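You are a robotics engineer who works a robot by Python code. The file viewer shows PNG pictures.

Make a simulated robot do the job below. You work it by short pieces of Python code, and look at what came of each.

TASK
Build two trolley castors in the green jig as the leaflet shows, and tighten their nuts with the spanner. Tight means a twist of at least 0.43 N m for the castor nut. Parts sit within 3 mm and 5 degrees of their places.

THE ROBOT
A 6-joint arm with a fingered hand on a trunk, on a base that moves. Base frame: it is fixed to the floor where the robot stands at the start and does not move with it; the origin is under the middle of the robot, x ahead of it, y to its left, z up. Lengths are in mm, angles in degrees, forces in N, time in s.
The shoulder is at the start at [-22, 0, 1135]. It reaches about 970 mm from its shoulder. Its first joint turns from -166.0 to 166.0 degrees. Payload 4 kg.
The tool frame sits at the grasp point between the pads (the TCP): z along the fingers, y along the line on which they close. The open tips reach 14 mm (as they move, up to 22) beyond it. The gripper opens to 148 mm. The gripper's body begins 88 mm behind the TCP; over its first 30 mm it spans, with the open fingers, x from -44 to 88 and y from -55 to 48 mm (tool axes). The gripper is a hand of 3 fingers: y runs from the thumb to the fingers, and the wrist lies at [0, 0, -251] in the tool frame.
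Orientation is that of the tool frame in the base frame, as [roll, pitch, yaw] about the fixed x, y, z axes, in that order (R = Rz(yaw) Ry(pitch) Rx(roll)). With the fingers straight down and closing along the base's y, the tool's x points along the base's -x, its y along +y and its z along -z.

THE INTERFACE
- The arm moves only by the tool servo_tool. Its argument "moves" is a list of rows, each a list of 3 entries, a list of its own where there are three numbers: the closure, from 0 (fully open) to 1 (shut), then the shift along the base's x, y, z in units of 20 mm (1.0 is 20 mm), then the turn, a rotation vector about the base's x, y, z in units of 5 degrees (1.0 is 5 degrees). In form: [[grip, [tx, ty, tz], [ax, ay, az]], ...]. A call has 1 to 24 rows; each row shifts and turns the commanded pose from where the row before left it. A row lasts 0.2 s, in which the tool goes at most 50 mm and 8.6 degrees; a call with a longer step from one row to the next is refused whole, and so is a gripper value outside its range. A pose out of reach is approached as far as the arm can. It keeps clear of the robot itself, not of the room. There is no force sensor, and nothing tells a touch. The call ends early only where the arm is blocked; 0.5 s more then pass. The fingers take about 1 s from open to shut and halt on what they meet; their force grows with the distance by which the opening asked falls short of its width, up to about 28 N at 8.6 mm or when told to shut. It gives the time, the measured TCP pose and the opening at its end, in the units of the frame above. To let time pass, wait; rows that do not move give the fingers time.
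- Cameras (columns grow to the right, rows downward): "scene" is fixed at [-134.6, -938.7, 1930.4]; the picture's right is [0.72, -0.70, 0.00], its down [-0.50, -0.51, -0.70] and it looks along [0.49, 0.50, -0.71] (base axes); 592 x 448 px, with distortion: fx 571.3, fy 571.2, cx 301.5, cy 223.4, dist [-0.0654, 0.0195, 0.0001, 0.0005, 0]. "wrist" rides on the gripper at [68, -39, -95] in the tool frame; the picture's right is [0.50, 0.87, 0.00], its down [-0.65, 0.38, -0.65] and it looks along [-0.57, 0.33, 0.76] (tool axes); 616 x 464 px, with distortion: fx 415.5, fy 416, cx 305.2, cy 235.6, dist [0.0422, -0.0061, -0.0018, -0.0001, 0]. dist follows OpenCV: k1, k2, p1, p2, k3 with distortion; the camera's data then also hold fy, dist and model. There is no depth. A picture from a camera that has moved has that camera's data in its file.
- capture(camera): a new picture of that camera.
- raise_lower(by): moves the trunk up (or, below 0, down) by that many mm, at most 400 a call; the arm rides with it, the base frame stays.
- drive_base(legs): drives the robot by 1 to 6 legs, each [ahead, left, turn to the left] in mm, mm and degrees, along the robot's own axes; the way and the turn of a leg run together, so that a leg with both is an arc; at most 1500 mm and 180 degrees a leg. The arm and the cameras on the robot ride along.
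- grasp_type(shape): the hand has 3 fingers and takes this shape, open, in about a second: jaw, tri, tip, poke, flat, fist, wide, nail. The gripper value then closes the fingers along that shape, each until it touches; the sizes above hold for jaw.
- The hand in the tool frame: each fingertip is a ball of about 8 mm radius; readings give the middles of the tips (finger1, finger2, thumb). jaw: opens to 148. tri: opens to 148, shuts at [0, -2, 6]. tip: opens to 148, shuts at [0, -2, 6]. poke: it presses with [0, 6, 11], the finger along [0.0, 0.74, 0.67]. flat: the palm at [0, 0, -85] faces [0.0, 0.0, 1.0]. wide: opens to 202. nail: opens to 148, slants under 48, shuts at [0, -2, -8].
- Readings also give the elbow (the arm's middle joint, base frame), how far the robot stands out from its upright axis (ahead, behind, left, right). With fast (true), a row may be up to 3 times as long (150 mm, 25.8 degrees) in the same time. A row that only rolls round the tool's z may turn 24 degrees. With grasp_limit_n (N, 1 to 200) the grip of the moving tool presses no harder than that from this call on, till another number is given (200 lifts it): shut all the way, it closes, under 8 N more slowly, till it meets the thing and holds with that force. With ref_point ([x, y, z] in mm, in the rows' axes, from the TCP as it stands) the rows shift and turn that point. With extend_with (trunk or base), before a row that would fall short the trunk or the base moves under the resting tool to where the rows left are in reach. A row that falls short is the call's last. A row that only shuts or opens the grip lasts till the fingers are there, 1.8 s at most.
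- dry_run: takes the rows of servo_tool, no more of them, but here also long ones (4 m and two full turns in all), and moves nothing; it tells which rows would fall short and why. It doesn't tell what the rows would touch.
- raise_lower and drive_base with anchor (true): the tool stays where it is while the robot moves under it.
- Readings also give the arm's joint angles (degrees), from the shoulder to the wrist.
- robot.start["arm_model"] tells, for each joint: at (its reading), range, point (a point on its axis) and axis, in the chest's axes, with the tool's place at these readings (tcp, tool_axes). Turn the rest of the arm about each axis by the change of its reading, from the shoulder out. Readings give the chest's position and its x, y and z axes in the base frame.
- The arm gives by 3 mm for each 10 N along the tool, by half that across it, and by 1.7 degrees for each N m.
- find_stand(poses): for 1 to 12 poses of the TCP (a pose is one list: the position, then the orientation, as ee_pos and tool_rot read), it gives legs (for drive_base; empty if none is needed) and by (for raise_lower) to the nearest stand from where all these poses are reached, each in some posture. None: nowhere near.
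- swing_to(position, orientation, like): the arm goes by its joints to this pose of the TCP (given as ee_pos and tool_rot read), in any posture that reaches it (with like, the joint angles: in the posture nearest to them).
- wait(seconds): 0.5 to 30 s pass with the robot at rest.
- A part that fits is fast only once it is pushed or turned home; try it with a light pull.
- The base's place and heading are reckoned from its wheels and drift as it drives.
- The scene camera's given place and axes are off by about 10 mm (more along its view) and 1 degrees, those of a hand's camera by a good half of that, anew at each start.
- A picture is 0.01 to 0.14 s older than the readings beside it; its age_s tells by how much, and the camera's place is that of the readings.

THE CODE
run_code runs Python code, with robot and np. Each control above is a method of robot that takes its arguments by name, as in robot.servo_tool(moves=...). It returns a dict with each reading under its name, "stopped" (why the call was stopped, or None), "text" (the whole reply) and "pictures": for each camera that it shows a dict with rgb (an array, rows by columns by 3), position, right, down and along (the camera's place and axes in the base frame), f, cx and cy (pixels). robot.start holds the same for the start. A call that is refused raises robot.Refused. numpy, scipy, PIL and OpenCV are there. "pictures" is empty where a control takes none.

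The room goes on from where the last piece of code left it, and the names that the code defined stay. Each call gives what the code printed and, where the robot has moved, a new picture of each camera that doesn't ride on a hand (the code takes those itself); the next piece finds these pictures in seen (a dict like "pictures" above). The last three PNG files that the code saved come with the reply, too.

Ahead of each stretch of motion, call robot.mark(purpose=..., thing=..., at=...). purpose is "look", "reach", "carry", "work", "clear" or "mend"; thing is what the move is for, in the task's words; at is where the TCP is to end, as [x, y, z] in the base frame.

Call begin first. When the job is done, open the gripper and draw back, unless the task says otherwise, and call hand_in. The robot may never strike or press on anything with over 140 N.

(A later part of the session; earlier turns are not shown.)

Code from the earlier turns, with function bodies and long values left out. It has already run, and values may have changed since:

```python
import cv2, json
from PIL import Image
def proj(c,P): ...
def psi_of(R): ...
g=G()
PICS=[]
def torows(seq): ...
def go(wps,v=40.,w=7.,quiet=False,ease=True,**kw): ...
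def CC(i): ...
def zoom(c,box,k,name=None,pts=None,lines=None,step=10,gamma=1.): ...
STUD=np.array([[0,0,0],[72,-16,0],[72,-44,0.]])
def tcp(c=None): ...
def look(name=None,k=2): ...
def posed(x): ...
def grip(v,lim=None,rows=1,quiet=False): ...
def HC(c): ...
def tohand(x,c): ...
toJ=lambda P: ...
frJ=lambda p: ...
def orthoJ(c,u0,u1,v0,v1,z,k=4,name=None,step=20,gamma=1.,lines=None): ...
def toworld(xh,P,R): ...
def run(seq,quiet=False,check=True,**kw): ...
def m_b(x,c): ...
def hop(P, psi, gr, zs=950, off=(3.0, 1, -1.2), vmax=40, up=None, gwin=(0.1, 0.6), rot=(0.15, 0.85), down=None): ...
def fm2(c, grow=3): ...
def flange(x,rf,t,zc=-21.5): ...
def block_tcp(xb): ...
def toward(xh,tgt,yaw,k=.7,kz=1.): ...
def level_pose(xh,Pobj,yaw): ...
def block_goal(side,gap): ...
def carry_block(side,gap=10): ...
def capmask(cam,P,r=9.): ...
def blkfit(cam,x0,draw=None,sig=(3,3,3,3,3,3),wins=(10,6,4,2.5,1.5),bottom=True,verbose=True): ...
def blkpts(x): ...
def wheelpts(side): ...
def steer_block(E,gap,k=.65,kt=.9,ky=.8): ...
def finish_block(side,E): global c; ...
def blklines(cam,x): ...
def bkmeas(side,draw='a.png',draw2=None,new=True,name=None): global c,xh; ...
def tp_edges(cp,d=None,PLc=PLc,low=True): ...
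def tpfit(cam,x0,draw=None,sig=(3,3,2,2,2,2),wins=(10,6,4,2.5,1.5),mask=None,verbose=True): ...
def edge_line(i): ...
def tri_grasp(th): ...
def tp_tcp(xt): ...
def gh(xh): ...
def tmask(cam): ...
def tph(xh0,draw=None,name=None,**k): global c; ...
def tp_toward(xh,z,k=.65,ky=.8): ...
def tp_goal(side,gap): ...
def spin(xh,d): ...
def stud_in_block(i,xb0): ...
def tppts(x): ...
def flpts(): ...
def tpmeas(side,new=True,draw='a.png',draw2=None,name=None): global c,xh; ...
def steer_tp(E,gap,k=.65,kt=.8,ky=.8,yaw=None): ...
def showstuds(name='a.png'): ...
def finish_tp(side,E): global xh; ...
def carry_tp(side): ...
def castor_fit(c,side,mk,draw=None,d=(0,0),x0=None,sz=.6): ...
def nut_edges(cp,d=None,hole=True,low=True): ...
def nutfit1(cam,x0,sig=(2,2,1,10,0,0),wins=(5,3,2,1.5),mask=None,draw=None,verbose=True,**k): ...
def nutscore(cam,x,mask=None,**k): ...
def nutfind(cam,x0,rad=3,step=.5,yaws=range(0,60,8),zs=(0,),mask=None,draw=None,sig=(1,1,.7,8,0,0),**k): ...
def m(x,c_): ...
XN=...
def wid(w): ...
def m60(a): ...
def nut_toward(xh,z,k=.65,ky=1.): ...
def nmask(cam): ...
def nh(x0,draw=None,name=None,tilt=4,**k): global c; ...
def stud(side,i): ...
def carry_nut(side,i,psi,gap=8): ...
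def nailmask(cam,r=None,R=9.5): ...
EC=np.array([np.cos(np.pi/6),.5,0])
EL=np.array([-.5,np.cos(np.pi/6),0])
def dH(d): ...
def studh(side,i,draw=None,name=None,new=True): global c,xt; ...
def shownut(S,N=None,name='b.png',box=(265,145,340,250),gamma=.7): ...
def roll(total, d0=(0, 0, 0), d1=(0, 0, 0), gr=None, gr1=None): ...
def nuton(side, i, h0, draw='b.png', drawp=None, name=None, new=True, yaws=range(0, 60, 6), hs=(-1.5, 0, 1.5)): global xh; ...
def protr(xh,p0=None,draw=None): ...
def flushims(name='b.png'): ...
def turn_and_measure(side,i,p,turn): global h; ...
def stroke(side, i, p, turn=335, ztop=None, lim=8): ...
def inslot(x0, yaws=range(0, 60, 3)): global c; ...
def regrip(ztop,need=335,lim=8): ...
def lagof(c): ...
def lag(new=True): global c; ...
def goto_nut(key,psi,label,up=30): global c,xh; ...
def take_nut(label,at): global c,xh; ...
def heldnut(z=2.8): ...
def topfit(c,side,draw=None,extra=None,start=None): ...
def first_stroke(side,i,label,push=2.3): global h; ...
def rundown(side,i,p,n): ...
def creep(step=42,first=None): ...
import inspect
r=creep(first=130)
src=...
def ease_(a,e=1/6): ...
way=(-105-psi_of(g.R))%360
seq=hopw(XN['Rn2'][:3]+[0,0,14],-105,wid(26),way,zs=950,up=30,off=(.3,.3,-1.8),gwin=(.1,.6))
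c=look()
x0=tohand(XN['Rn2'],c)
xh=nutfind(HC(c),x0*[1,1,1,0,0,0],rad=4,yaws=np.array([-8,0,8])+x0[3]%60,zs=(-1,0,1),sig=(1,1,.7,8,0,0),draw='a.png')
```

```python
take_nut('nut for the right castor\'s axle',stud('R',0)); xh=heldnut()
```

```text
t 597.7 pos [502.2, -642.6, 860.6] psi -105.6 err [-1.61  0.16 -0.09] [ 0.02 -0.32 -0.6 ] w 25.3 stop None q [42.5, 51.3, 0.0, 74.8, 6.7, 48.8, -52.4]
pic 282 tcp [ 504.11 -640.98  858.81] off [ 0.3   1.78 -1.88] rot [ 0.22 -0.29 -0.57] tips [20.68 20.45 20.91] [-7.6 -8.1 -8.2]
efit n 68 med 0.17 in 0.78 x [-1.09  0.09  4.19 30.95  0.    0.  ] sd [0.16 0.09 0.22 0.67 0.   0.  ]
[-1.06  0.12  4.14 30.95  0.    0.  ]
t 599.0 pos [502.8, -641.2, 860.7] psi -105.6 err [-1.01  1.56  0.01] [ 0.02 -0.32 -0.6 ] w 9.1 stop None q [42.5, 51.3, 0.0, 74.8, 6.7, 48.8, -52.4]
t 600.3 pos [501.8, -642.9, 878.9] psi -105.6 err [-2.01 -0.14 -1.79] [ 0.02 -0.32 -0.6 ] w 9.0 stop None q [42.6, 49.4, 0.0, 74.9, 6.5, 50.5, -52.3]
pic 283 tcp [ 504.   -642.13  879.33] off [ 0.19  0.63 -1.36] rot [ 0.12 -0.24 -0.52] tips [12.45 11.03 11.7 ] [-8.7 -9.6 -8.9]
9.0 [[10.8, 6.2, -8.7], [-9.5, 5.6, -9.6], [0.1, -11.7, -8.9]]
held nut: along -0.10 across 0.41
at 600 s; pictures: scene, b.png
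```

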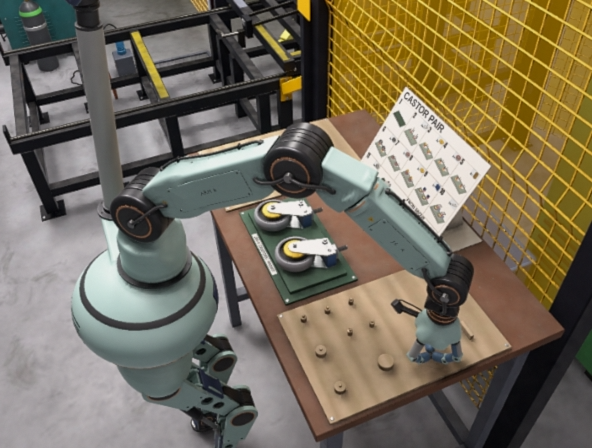

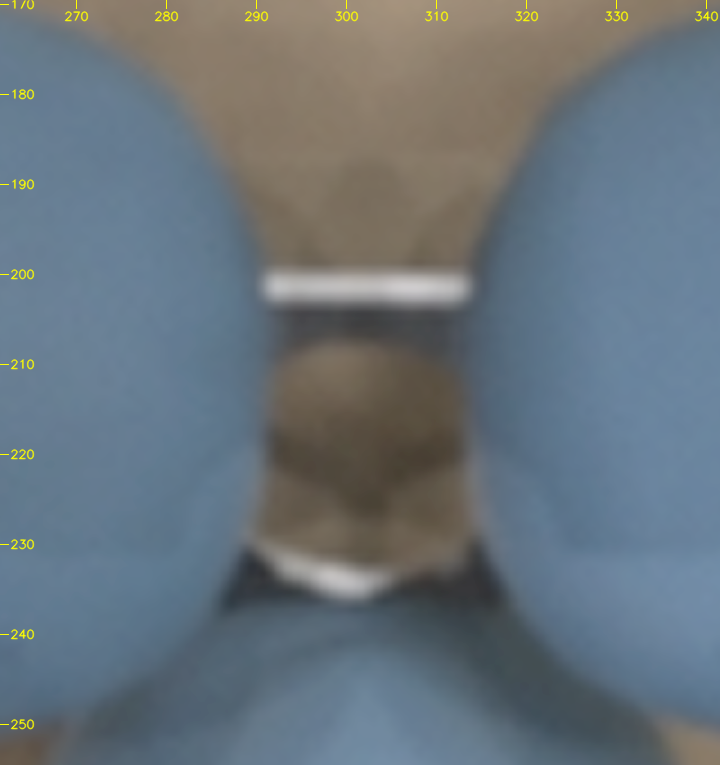

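```python
carry_nut('R',0,42,gap=7); assert g.last['width']>6
S=studh('R',0,'a.png'); xh=heldnut(); shownut(S,xh); print('gap',-3.7-(S[2]+11.3),g.last['joint angles'])
```

```text
t 607.3 pos [494.9, -240.5, 940.6] psi 41.7 err [ 0.92  0.16 -2.77] [ 0.22  0.2  -0.3 ] w 9.0 stop None q [8.9, 7.0, 0.0, 140.9, 2.6, 25.5, -164.2]
pic 284 tcp [ 494.56 -241.    940.83] off [ 0.59 -0.35 -2.54] rot [ 0.13  0.32 -0.22] tips [13.93 11.49 11.  ] [-7.6 -8.7 -8.6]
top plate [-1.38  0.76 50.08] -0.21 [0.   0.07] hole in hand: along 1.98 across 0.37 z -22.08
held nut: along -0.40 across 0.28
gap 7.082864312642289 [8.9, 7.0, 0.0, 140.9, 2.6, 25.5, -164.2]
at 607 s; pictures: scene, a.png, b.png
```

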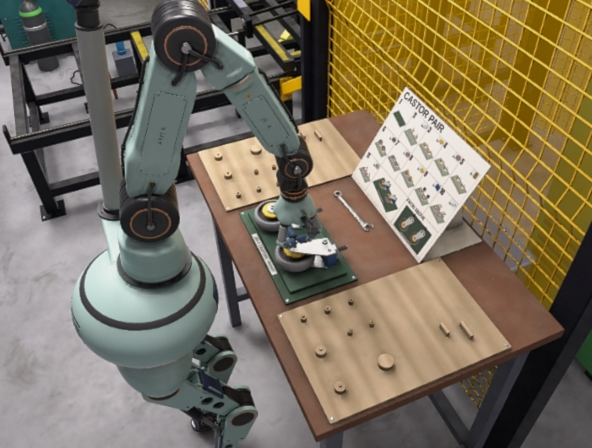

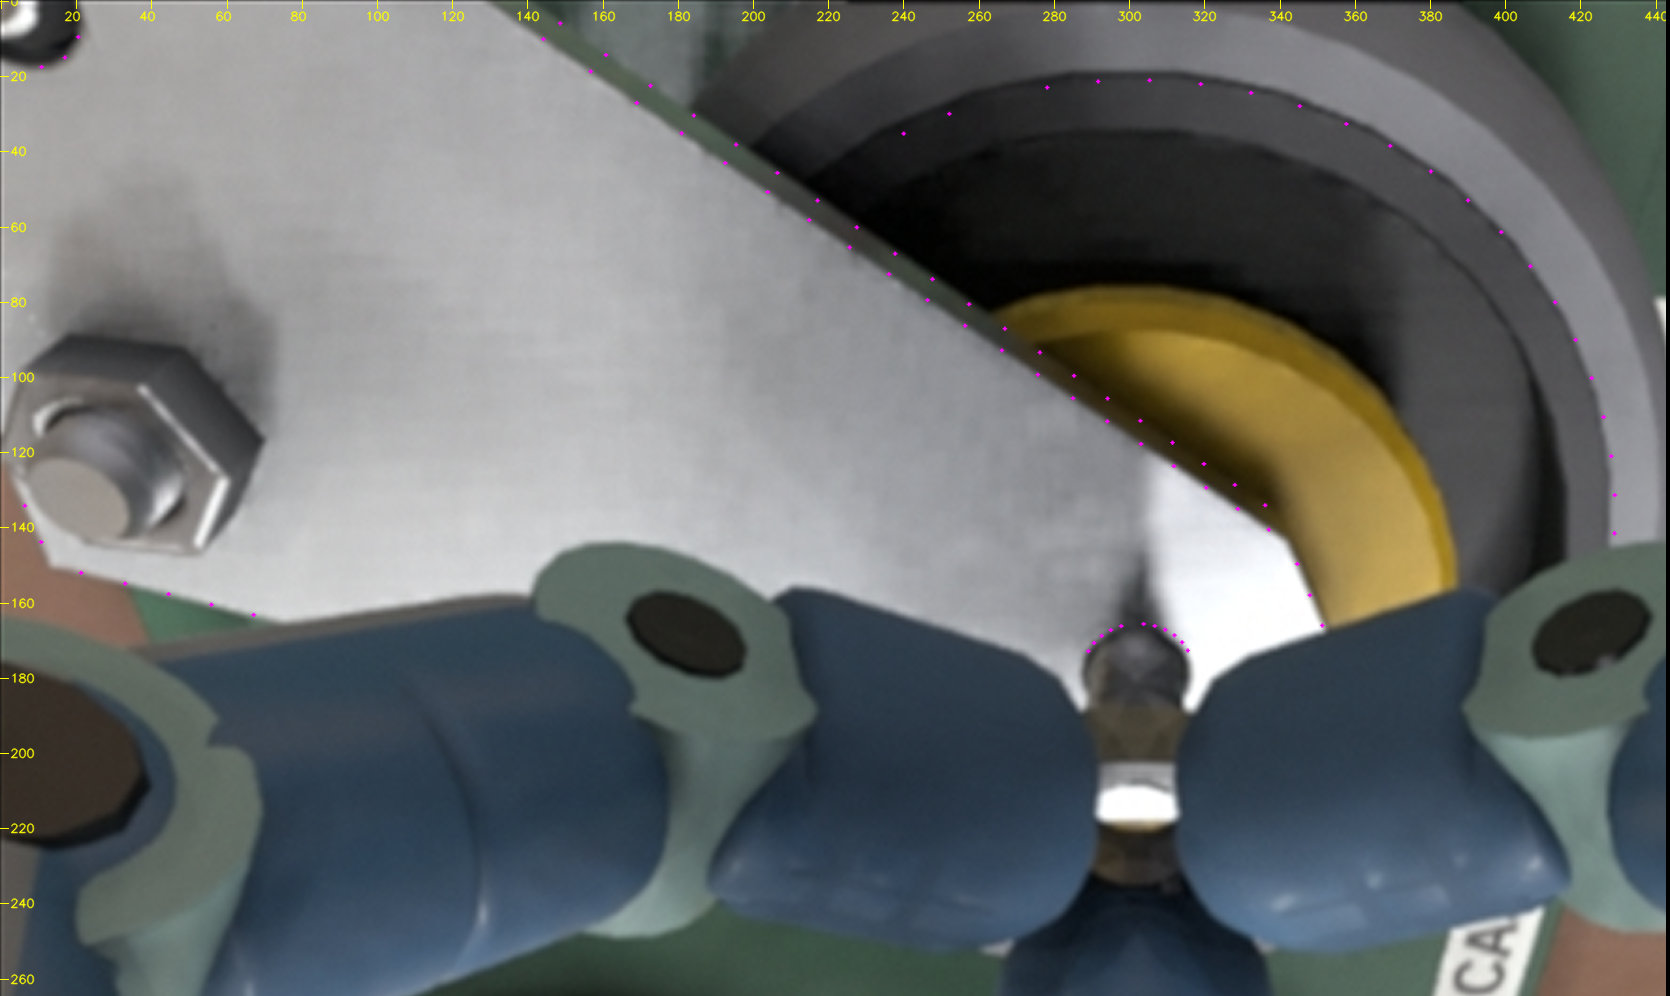

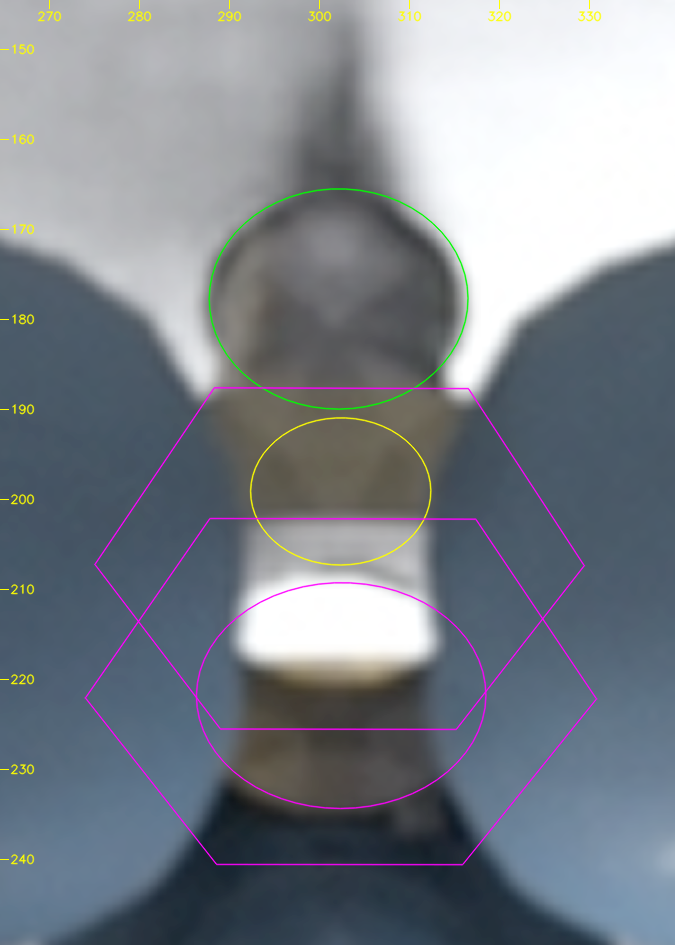

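```python
d=(S-xh[:3]);d[2]=0
go([(g.P+dH(.65*d+[0,0,-4]),g.R,g.grip)],v=2.5,ease=False)
S=studh('R',0,None); xh=heldnut(); shownut(S,xh); print('gap',-3.7-(S[2]+11.3))
```

```text
t 608.2 pos [493.5, -238.0, 937.9] psi 41.7 err [-0.9   1.17 -1.47] [ 0.22  0.2  -0.3 ] w 8.6 stop None q [8.5, 7.5, 0.0, 141.3, 2.6, 24.6, -163.8]
pic 285 tcp [ 495.74 -237.17  937.68] off [ 1.34  2.   -1.7 ] rot [ 0.24  0.32 -0.35] tips [13.93 11.49 11.  ] [-7.6 -8.7 -8.6]
top plate [-0.45  1.57 51.77] -0.4 [-0.25  0.04] hole in hand: along -1.30 across -0.67 z -17.23
held nut: along -0.70 across 0.15
gap 2.228195510393152
at 608 s; pictures: scene, b.png
```

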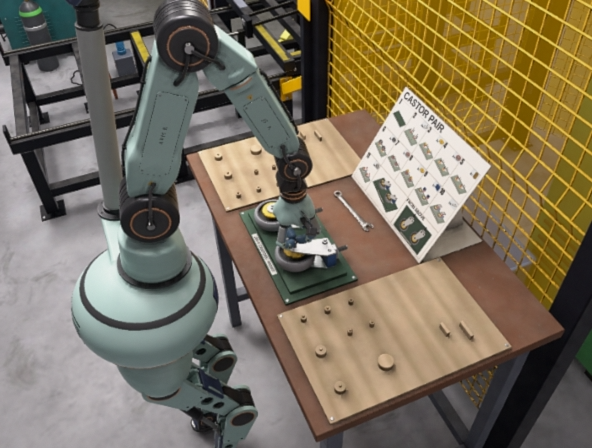

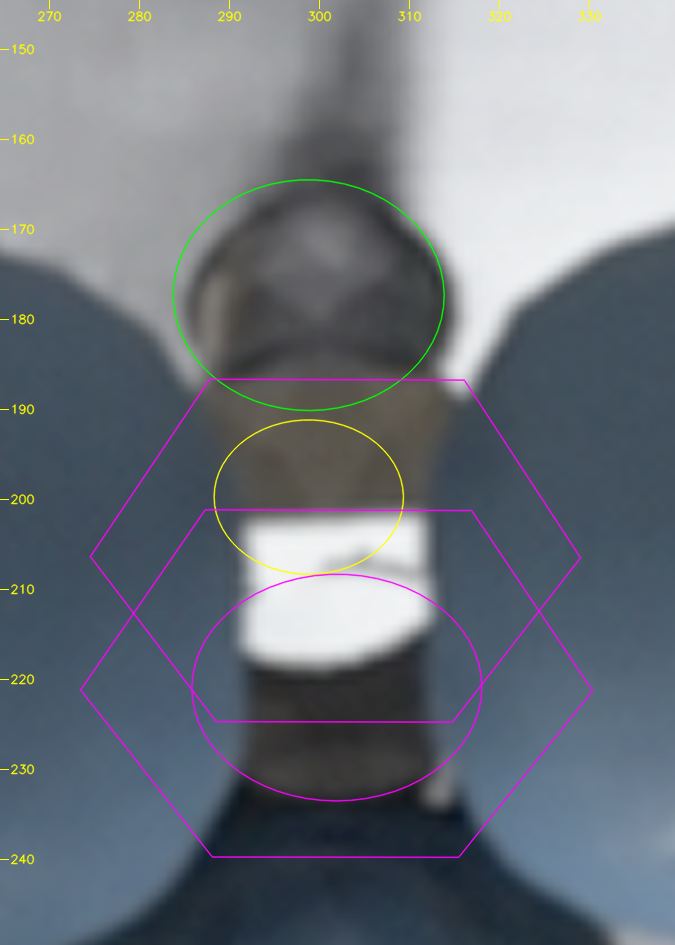

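```python
go([(g.P+dH(-.2*EL+[0,0,-8.3]),g.R,g.grip)],v=1.8,ease=False)
S=studh('R',0,None); xh=heldnut(); shownut(S,xh); print('gap',-3.7-(S[2]+11.3))
```

```text
t 609.7 pos [493.5, -239.2, 929.0] psi 41.7 err [-1.09  0.03 -2.07] [-0.14  0.01 -0.3 ] w 8.7 stop None q [8.5, 8.7, 0.0, 141.8, 2.6, 22.4, -163.8]
pic 286 tcp [ 495.18 -237.83  929.8 ] off [ 0.59  1.4  -1.27] rot [-0.17 -0.04 -0.31] tips [11.27 11.49 11.  ] [-9.7 -8.7 -8.6]
top plate [-0.83  1.36 51.35] -0.09 [-0.16 -0.12] hole in hand: along -0.62 across -0.47 z -9.78
held nut: along -1.00 across 0.15
gap -5.224401980774332
at 610 s; pictures: scene, b.png
```

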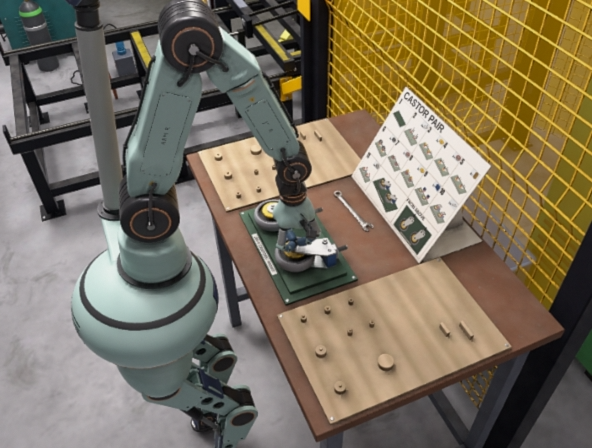

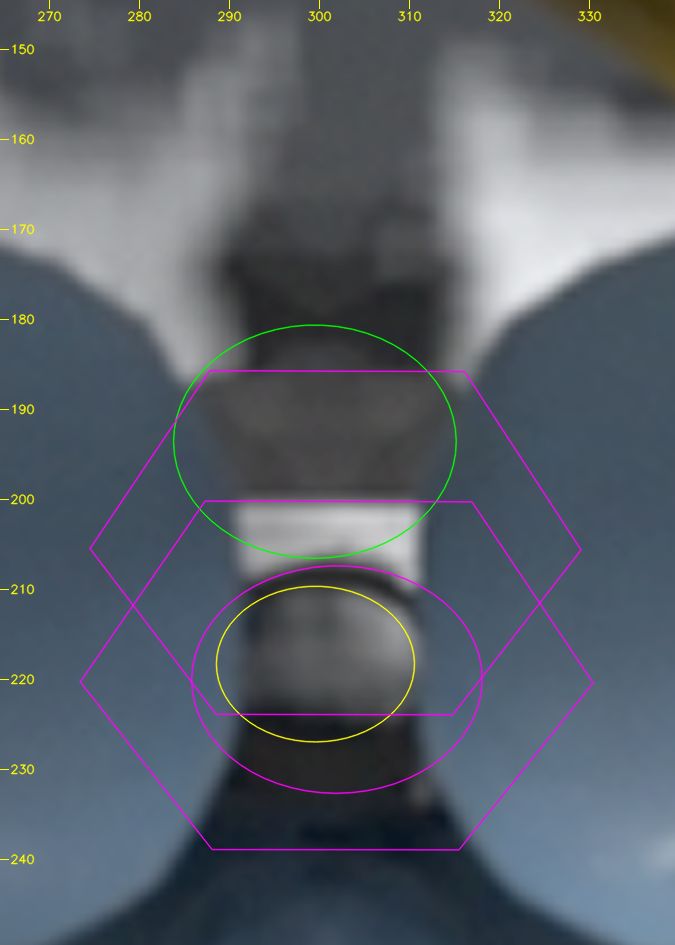

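```python
p=first_stroke('R',0,'nut on the right castor\'s axle',push=2.2); flushims(); print(p)
def platez(side,i):
    x=topfitz(c,side);P,R=posed(x);S_=P+R@STUD[i];print('plate in hand: along %.2f across %.2f z %.2f'%(S_@EC,S_@EL,S_[2]));return S_
S=platez('R',0)
```

```text
turned 328.8 9.8 (array([11.98, 11.49, 11.  ]), array([-9.3, -8.7, -8.6]))
pic 287 tcp [ 494.4  -239.15  925.86] off [ 0.04  0.53 -3.01] rot [ 0.05 -0.05 -0.4 ] tips [18.44 17.9  18.8 ] [-8.9 -7.8 -8.1]
top plate [ 0.18 -0.09 50.37] -0.12 [-0.06 -0.19] hole in hand: along -1.47 across -1.14 z -6.81
nut in hand: along -1.25 across -0.77 z 4.32 yaw 30.3 | gap to plate 4.63 | world yaw 43.1 | score 6.24
stud above nut 0.3
0.3000000000000025
plate in hand: along -1.47 across -1.14 z -6.82
at 614 s; pictures: scene, b.png
```

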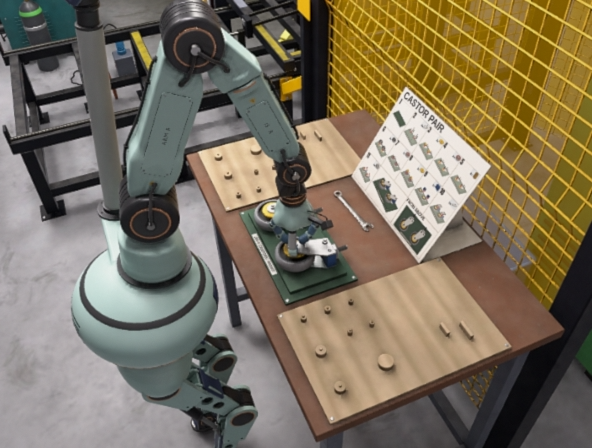

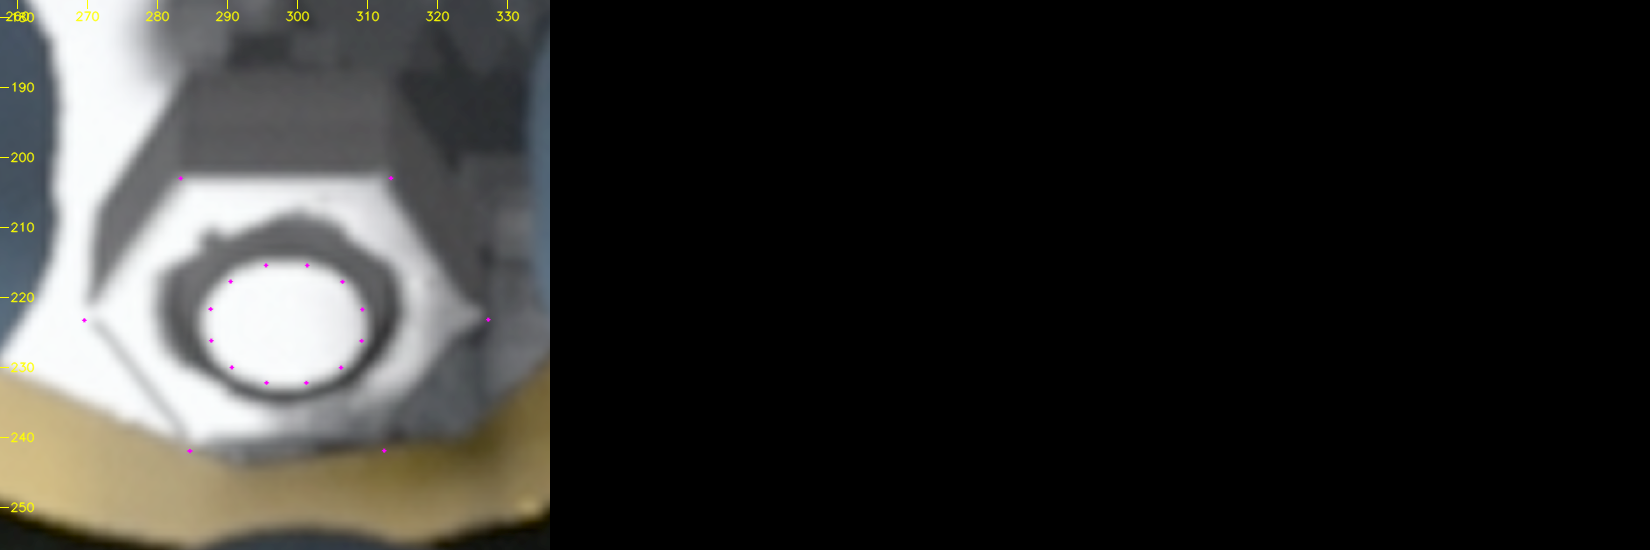

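```python
p=.45
for k in range(4):
    dz=.7*(S[2]+(3.6 if k<2 else 2.6)); 
    if abs(dz)<.5: dz=0
    p1=stroke('R',0,p,ztop=xh[2]-dz); S=platez('R',0)
    if abs(m60(xh[3]-30))>9 or p1<p+.2: print('check');p=p1;break
    p=.5*(p1+p+1.04)
flushims();print(p)
```

```text
turned 301 widths 11.4 9.6 tips [11.62 11.84 12.7 ] [-8.2 -9.1 -9.2] j7 165.0
pic 288 tcp [ 496.75 -239.79  924.56] off [ 1.87  0.42 -2.06] rot [ 0.1   0.07 -0.13] tips [17.58 19.41 18.63] [-8.4 -7.5 -8.2]
top plate [ 0.84  0.3  51.63] -0.32 [-0.04 -0.08] hole in hand: along -0.38 across 0.22 z -4.26
nut in hand: along 0.14 across 0.64 z 5.17 yaw 31.6 | gap to plate 2.93 | world yaw 44.2 | score 6.21
stud above nut 1.4
plate in hand: along -0.38 across 0.22 z -4.26
turned 302 widths 10.5 10.0 tips [11.46 11.72 12.1 ] [-10.1  -8.3  -8.7] j7 164.7
pic 289 tcp [ 495.21 -239.35  924.95] off [ 0.66  0.85 -1.67] rot [ 0.09 -0.26 -0.38] tips [18.63 18.13 17.5 ] [-8.9 -8.2 -8.4]
top plate [-0.03  0.84 51.63] -0.22 [-0.12 -0.27] hole in hand: along -0.19 across -0.74 z -4.65
nut in hand: along -0.31 across -0.44 z 3.71 yaw 42.8 | gap to plate 1.86 | world yaw 54.8 | score 5.14
stud above nut 3.4
plate in hand: along -0.19 across -0.74 z -4.65
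check
3.4000000000000057
at 632 s; pictures: scene, b.png
```

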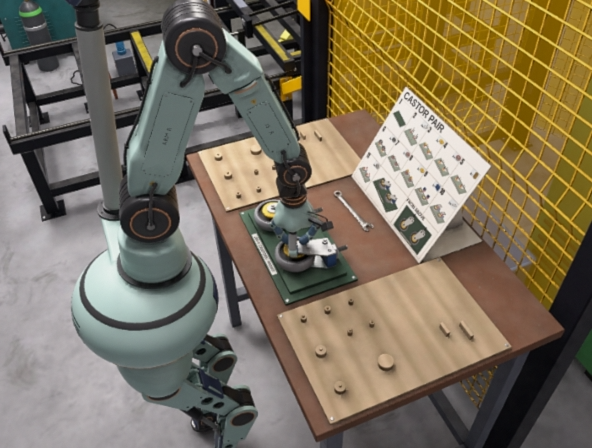

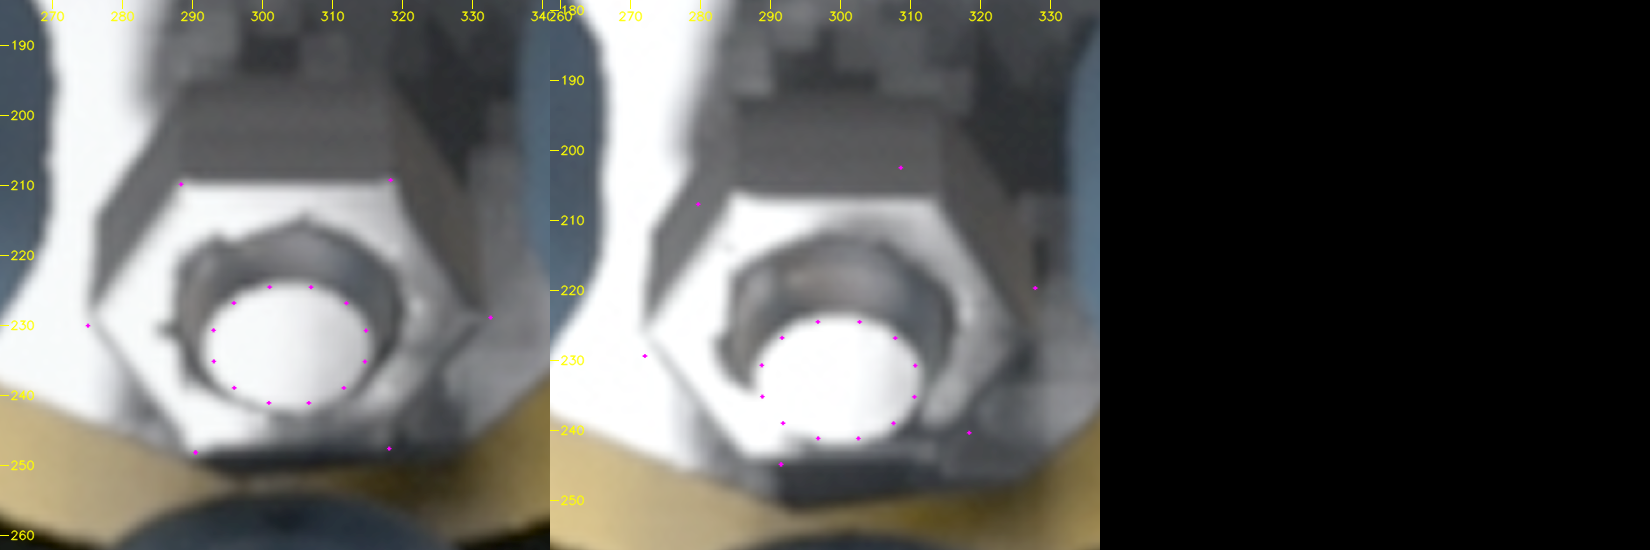

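```python
p=2.5;xh=np.r_[-.2*EC-.5*EL+[0,0,4.4],30,0,0]
for k in range(2):
    dz=.65*(S[2]+2.7); 
    if abs(dz)<.5: dz=0
    p1=stroke('R',0,p,ztop=xh[2]-dz); S=platez('R',0)
    if abs(m60(xh[3]-30))>5 or p1<p+.2: print('check');break
    p=p+1.04
flushims();print(p)
```

```text
turned 299 widths 11.2 10.5 tips [11.73 11.87 11.5 ] [-8.9 -8.5 -9.3] j7 163.8
pic 290 tcp [ 496.14 -239.18  922.62] off [ 1.32  1.07 -2.73] rot [ 0.2  -0.13 -0.06] tips [18.42 18.18 18.91] [-9.1 -9.3 -8.2]
top plate [ 0.61  0.79 50.42] -0.23 [-0.12 -0.14] hole in hand: along -0.57 across -0.30 z -3.53
nut in hand: along -0.11 across -0.01 z 3.59 yaw 36.3 | gap to plate 0.63 | world yaw 49.4 | score 5.42
stud above nut 3.9
plate in hand: along -0.57 across -0.30 z -3.54
check
2.5
at 641 s; pictures: scene, b.png
```

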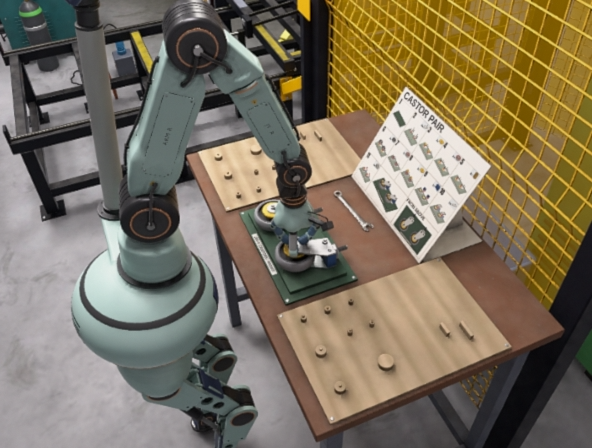

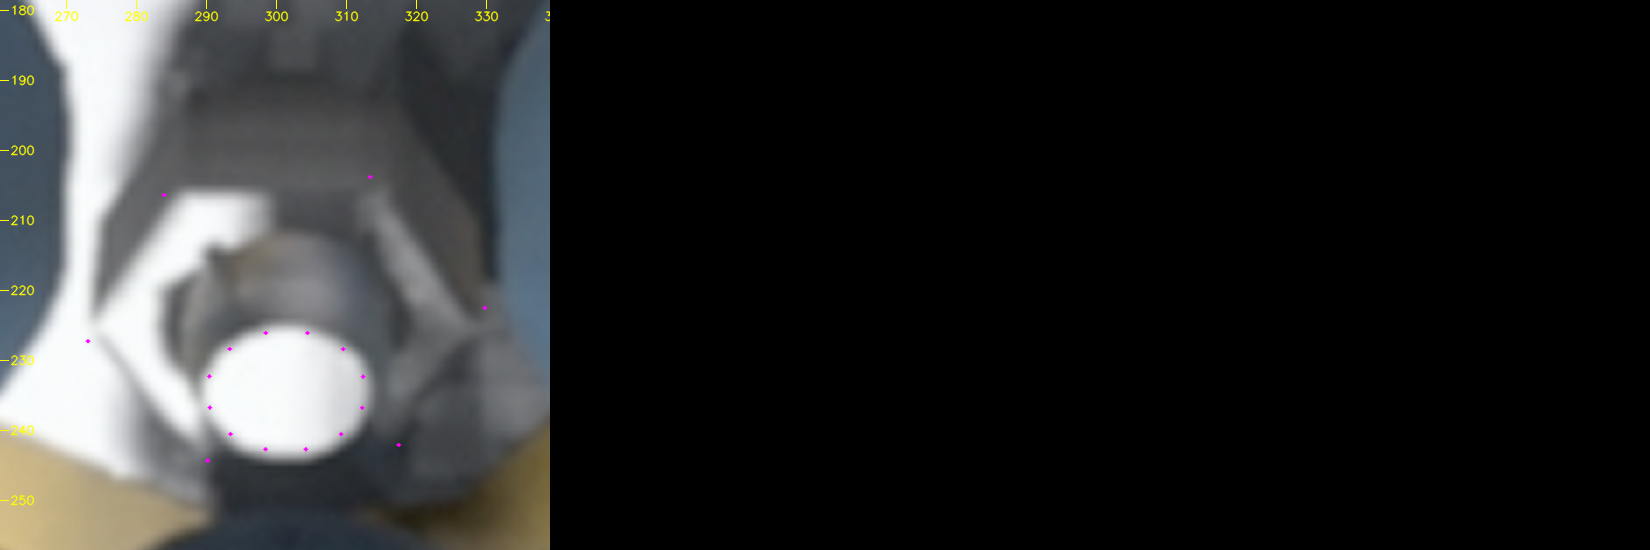

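```python
p=3.65;xh=np.r_[-.3*EC-.1*EL+[0,0,4.2],30,0,0]
p1=stroke('R',0,p,ztop=4.8); S=platez('R',0);flushims()
```

```text
turned 300 widths 10.0 8.9 tips [11.75 12.21 11.1 ] [-8.3 -8.8 -9.2] j7 165.1
pic 291 tcp [ 495.71 -239.3   923.21] off [ 0.81  1.08 -1.55] rot [-0.04 -0.16 -0.11] tips [19.2  19.52 19.3 ] [-7.6 -7.5 -7.6]
top plate [-0.43  0.67 50.97] -0.22 [ 0.   -0.11] hole in hand: along -0.05 across 0.17 z -3.56
nut in hand: along 0.46 across 0.53 z 2.73 yaw 30.8 | gap to plate -0.21 | world yaw 43.3 | score 5.34
stud above nut 4.7
plate in hand: along -0.05 across 0.17 z -3.56
at 649 s; pictures: scene, b.png
```

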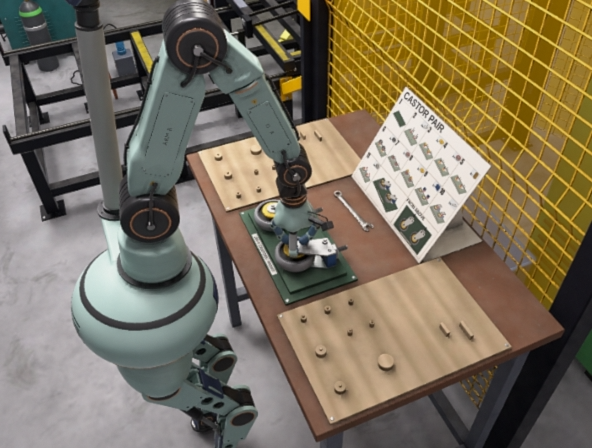

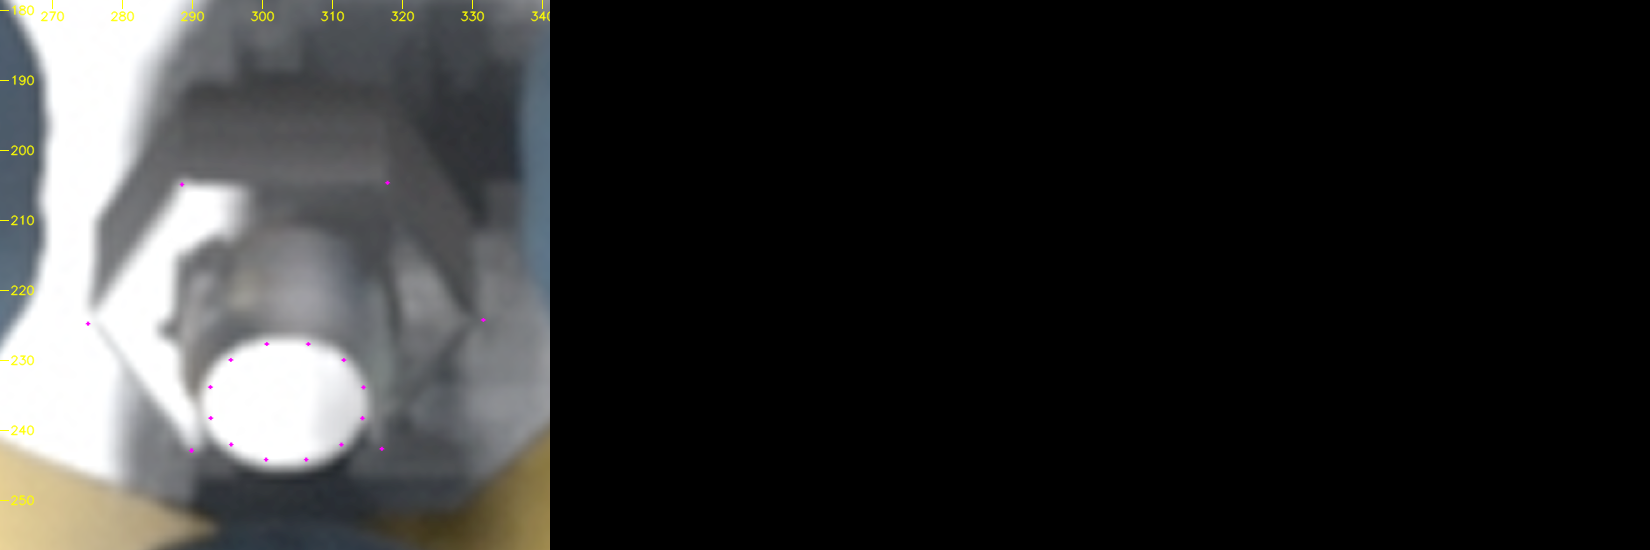

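```python
sp=frJ(np.array([[205,185,-19],[212,112,-19],[220,40,-19.]]))
res=[]
for i in range(len(PICS)):
    try: cc=CC(i)
    except Exception as e: continue
    if cc['rgb'].shape[1]!=616: continue
    uv=proj(cc,sp);d=np.linalg.norm(sp[1]-cc['position']);fr=((sp-cc['position'])@np.array(cc['along']))>0
    ins=(uv[:,0]>0)&(uv[:,0]<616)&(uv[:,1]>0)&(uv[:,1]<464)&fr
    if ins.any(): res.append((i,int(d),ins.astype(int).tolist(),uv.round().astype(int).tolist()))
for r in res: print(r)
```

```text
(0, 685, [1, 1, 1], [[412, 387], [372, 376], [330, 366]])
(1, 684, [1, 1, 1], [[412, 388], [372, 378], [330, 367]])
(2, 685, [1, 1, 1], [[412, 387], [372, 376], [330, 366]])
(3, 685, [1, 1, 1], [[412, 387], [372, 376], [330, 366]])
(4, 468, [1, 1, 1], [[523, 208], [458, 199], [391, 190]])
(25, 344, [1, 1, 1], [[353, 295], [423, 333], [482, 364]])
(26, 313, [1, 1, 1], [[358, 376], [439, 413], [505, 442]])
(27, 306, [1, 1, 0], [[363, 411], [449, 446], [518, 474]])
(28, 306, [1, 1, 0], [[367, 412], [453, 447], [522, 475]])
(29, 306, [1, 1, 0], [[367, 413], [452, 449], [521, 477]])
(30, 308, [1, 1, 0], [[362, 400], [446, 436], [515, 464]])
(31, 308, [1, 1, 1], [[362, 399], [446, 435], [514, 464]])
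(42, 467, [1, 1, 0], [[598, 415], [555, 456], [523, 487]])
(45, 458, [1, 0, 0], [[614, 440], [567, 479], [533, 509]])
(46, 310, [0, 0, 1], [[792, 63], [678, 203], [608, 292]])
(47, 304, [0, 0, 1], [[803, 69], [683, 210], [611, 299]])
(58, 476, [1, 0, 0], [[499, 188], [1411, 95], [1221, 194]])
(59, 476, [1, 0, 0], [[499, 188], [1411, 95], [1221, 194]])
(60, 465, [0, 1, 0], [[-29207, 7495], [202, 241], [1410, 127]])
(82, 283, [1, 0, 0], [[225, 285], [1121, -225], [864, 46]])
(89, 399, [0, 1, 0], [[639, 414], [581, 464], [541, 499]])
(90, 308, [0, 0, 1], [[792, 66], [678, 206], [608, 295]])
(94, 378, [1, 1, 0], [[349, 420], [386, 460], [415, 490]])
(98, 374, [1, 0, 0], [[342, 430], [380, 469], [410, 499]])
(99, 307, [0, 0, 1], [[796, 83], [681, 220], [610, 307]])
(108, 336, [0, 0, 1], [[858, 126], [686, 214], [564, 278]])
(109, 332, [0, 0, 1], [[868, 129], [691, 219], [567, 283]])
(110, 325, [0, 0, 1], [[895, 139], [707, 231], [576, 296]])
(111, 309, [0, 0, 1], [[987, 187], [760, 280], [606, 345]])
(117, 273, [1, 0, 0], [[123, 357], [1164, -197], [903, 82]])
(121, 357, [1, 1, 1], [[484, 345], [473, 402], [466, 444]])
(122, 337, [1, 0, 0], [[512, 443], [498, 505], [489, 550]])
(123, 337, [1, 0, 0], [[512, 444], [498, 505], [490, 550]])
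(124, 351, [1, 1, 0], [[494, 391], [483, 454], [477, 501]])
(131, 526, [1, 0, 0], [[543, 434], [528, 467], [517, 493]])
(174, 316, [0, 0, 1], [[765, 101], [652, 224], [582, 305]])
(175, 309, [0, 0, 1], [[774, 103], [657, 230], [584, 312]])
(176, 306, [0, 0, 1], [[790, 113], [666, 240], [590, 322]])
(177, 300, [0, 0, 1], [[807, 119], [676, 249], [597, 331]])
(184, 342, [0, 0, 1], [[287949645, -229540118], [-408397, 307598], [208, 289]])
(189, 285, [0, 0, 1], [[1010, -370], [753, -90], [599, 79]])
(190, 279, [0, 0, 1], [[1050, -403], [774, -103], [609, 75]])
(200, 282, [1, 1, 1], [[570, 75], [474, 186], [409, 263]])
(201, 274, [1, 1, 1], [[584, 83], [482, 195], [413, 273]])
(202, 268, [1, 1, 1], [[596, 86], [488, 201], [417, 279]])
(203, 260, [1, 1, 1], [[607, 96], [493, 213], [419, 292]])
(204, 240, [0, 1, 1], [[652, 126], [515, 248], [430, 327]])
(205, 238, [0, 1, 1], [[648, 123], [512, 246], [427, 326]])
(216, 432, [1, 1, 0], [[548, 411], [608, 437], [660, 459]])
(217, 425, [1, 0, 0], [[560, 449], [622, 473], [676, 494]])
(218, 425, [1, 0, 0], [[560, 450], [623, 474], [677, 494]])
(219, 426, [1, 1, 0], [[553, 437], [615, 462], [669, 483]])
(225, 282, [1, 0, 0], [[19, 185], [-125, 213], [-257, 242]])
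(241, 261, [1, 1, 1], [[549, 232], [428, 300], [340, 352]])
(242, 239, [0, 1, 1], [[702, 13], [591, 190], [528, 293]])
(247, 247, [0, 1, 1], [[648, 120], [528, 247], [454, 328]])
(262, 302, [1, 0, 0], [[85, 343], [-44, 288], [-226, 214]])
(263, 325, [1, 1, 1], [[306, 381], [204, 380], [99, 380]])
(264, 322, [1, 1, 1], [[307, 383], [204, 382], [99, 382]])
(268, 300, [1, 1, 0], [[107, 353], [63, 285], [-4, 187]])
(269, 297, [1, 1, 0], [[104, 355], [59, 286], [-10, 186]])
(270, 292, [1, 1, 0], [[103, 364], [57, 296], [-14, 196]])
at 649 s; pictures: none, as the robot has not moved
```

```python
ims=[]
for i in (26,200,203,241,263,264,4):
    im=orthoJ(CC(i),175,255,10,215,-16,k=5,gamma=.75);cv2.putText(im,str(i),(900,390),0,.8,(0,255,255),2);ims.append(im);print(i,toJ(CC(i)['position']))
Image.fromarray(np.vstack(ims[:3])).save('a.png');Image.fromarray(np.vstack(ims[3:6])).save('b.png')
```

```text
26 [342.76 364.65 112.99]
200 [ 38.84 180.03 194.22]
203 [ 39.63 180.19 163.44]
241 [ 17.43 180.25 142.31]
263 [-69.57 138.75 141.08]
264 [-68.31 138.8  138.79]
4 [ -19.09 -121.24  315.87]
at 649 s; pictures: a.png, b.png
```

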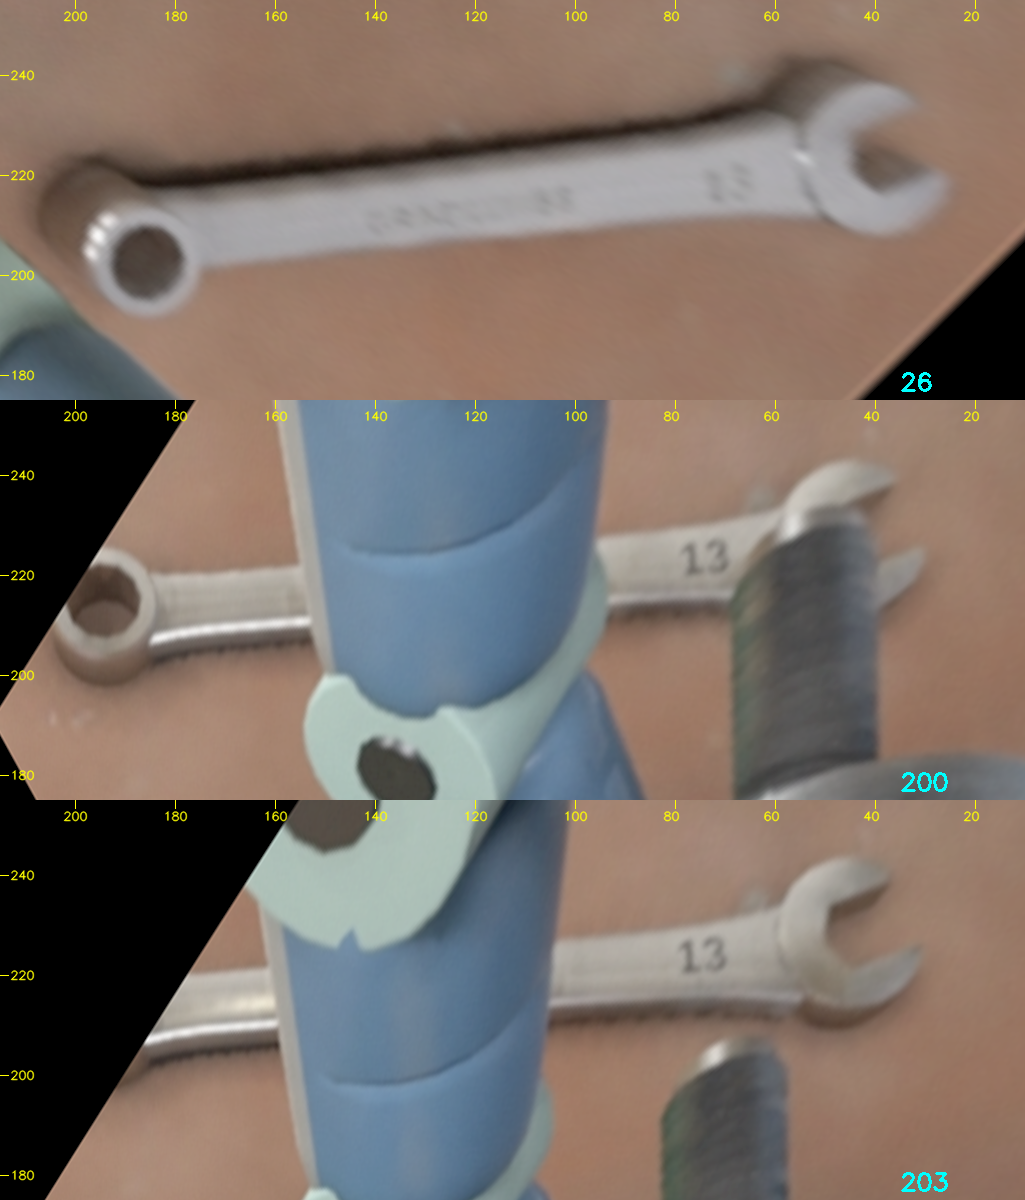

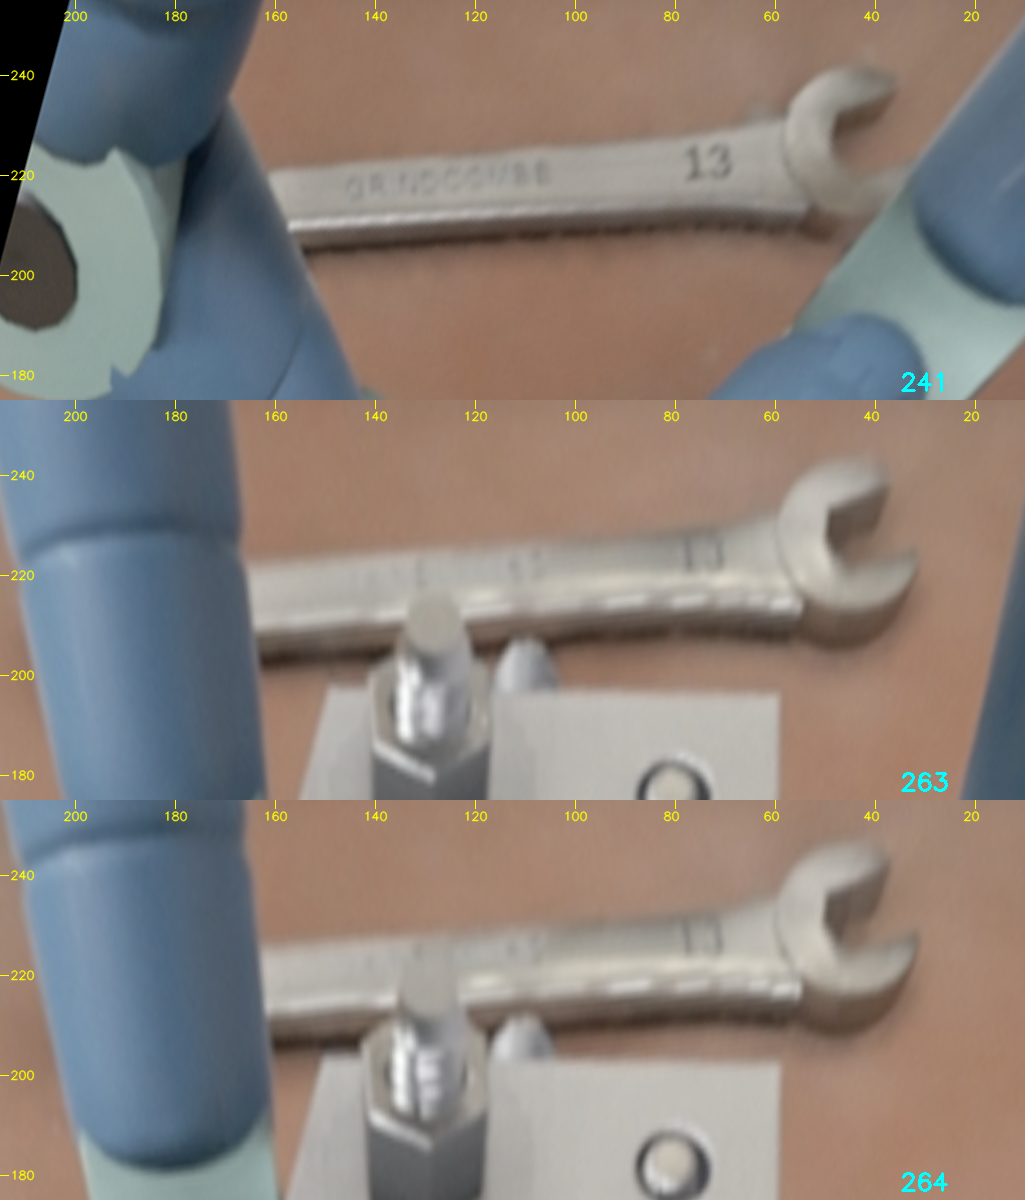

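```python
a=[zoom(CC(i),b,10,gamma=.75)[:700,:600] for i,b in ((200,(545,20,605,90)),(201,(556,28,616,98)),(26,(325,335,385,405)))]
Image.fromarray(np.hstack(a)).save('a.png')
zoom(CC(4),(250,0,616,260),4,'b.png',step=50)
lf=frJ(np.array([[290,60,60.]]))
for i in range(len(PICS)):
    cc=CC(i);uv=proj(cc,lf)[0];v=lf[0]-cc['position']
    if cc['rgb'].shape[1]==616 and v@np.array(cc['along'])>.75*np.linalg.norm(v) and 0<uv[0]<616 and 0<uv[1]<464: print(i,uv,np.linalg.norm(v))
```

```text
0 [318.15 441.98] 677.5186335965727
1 [318.46 443.66] 677.1462310414332
2 [318.14 441.94] 677.6409820930699
3 [318.14 441.94] 677.6409820930699
4 [391.68 294.24] 440.28803140953437
200 [549.53 371.99] 309.03481891524547
201 [559.04 388.9 ] 304.5095651272616
202 [568.29 400.17] 300.46667311524254
203 [576.42 420.15] 296.36799591374336
at 649 s; pictures: a.png, b.png
```

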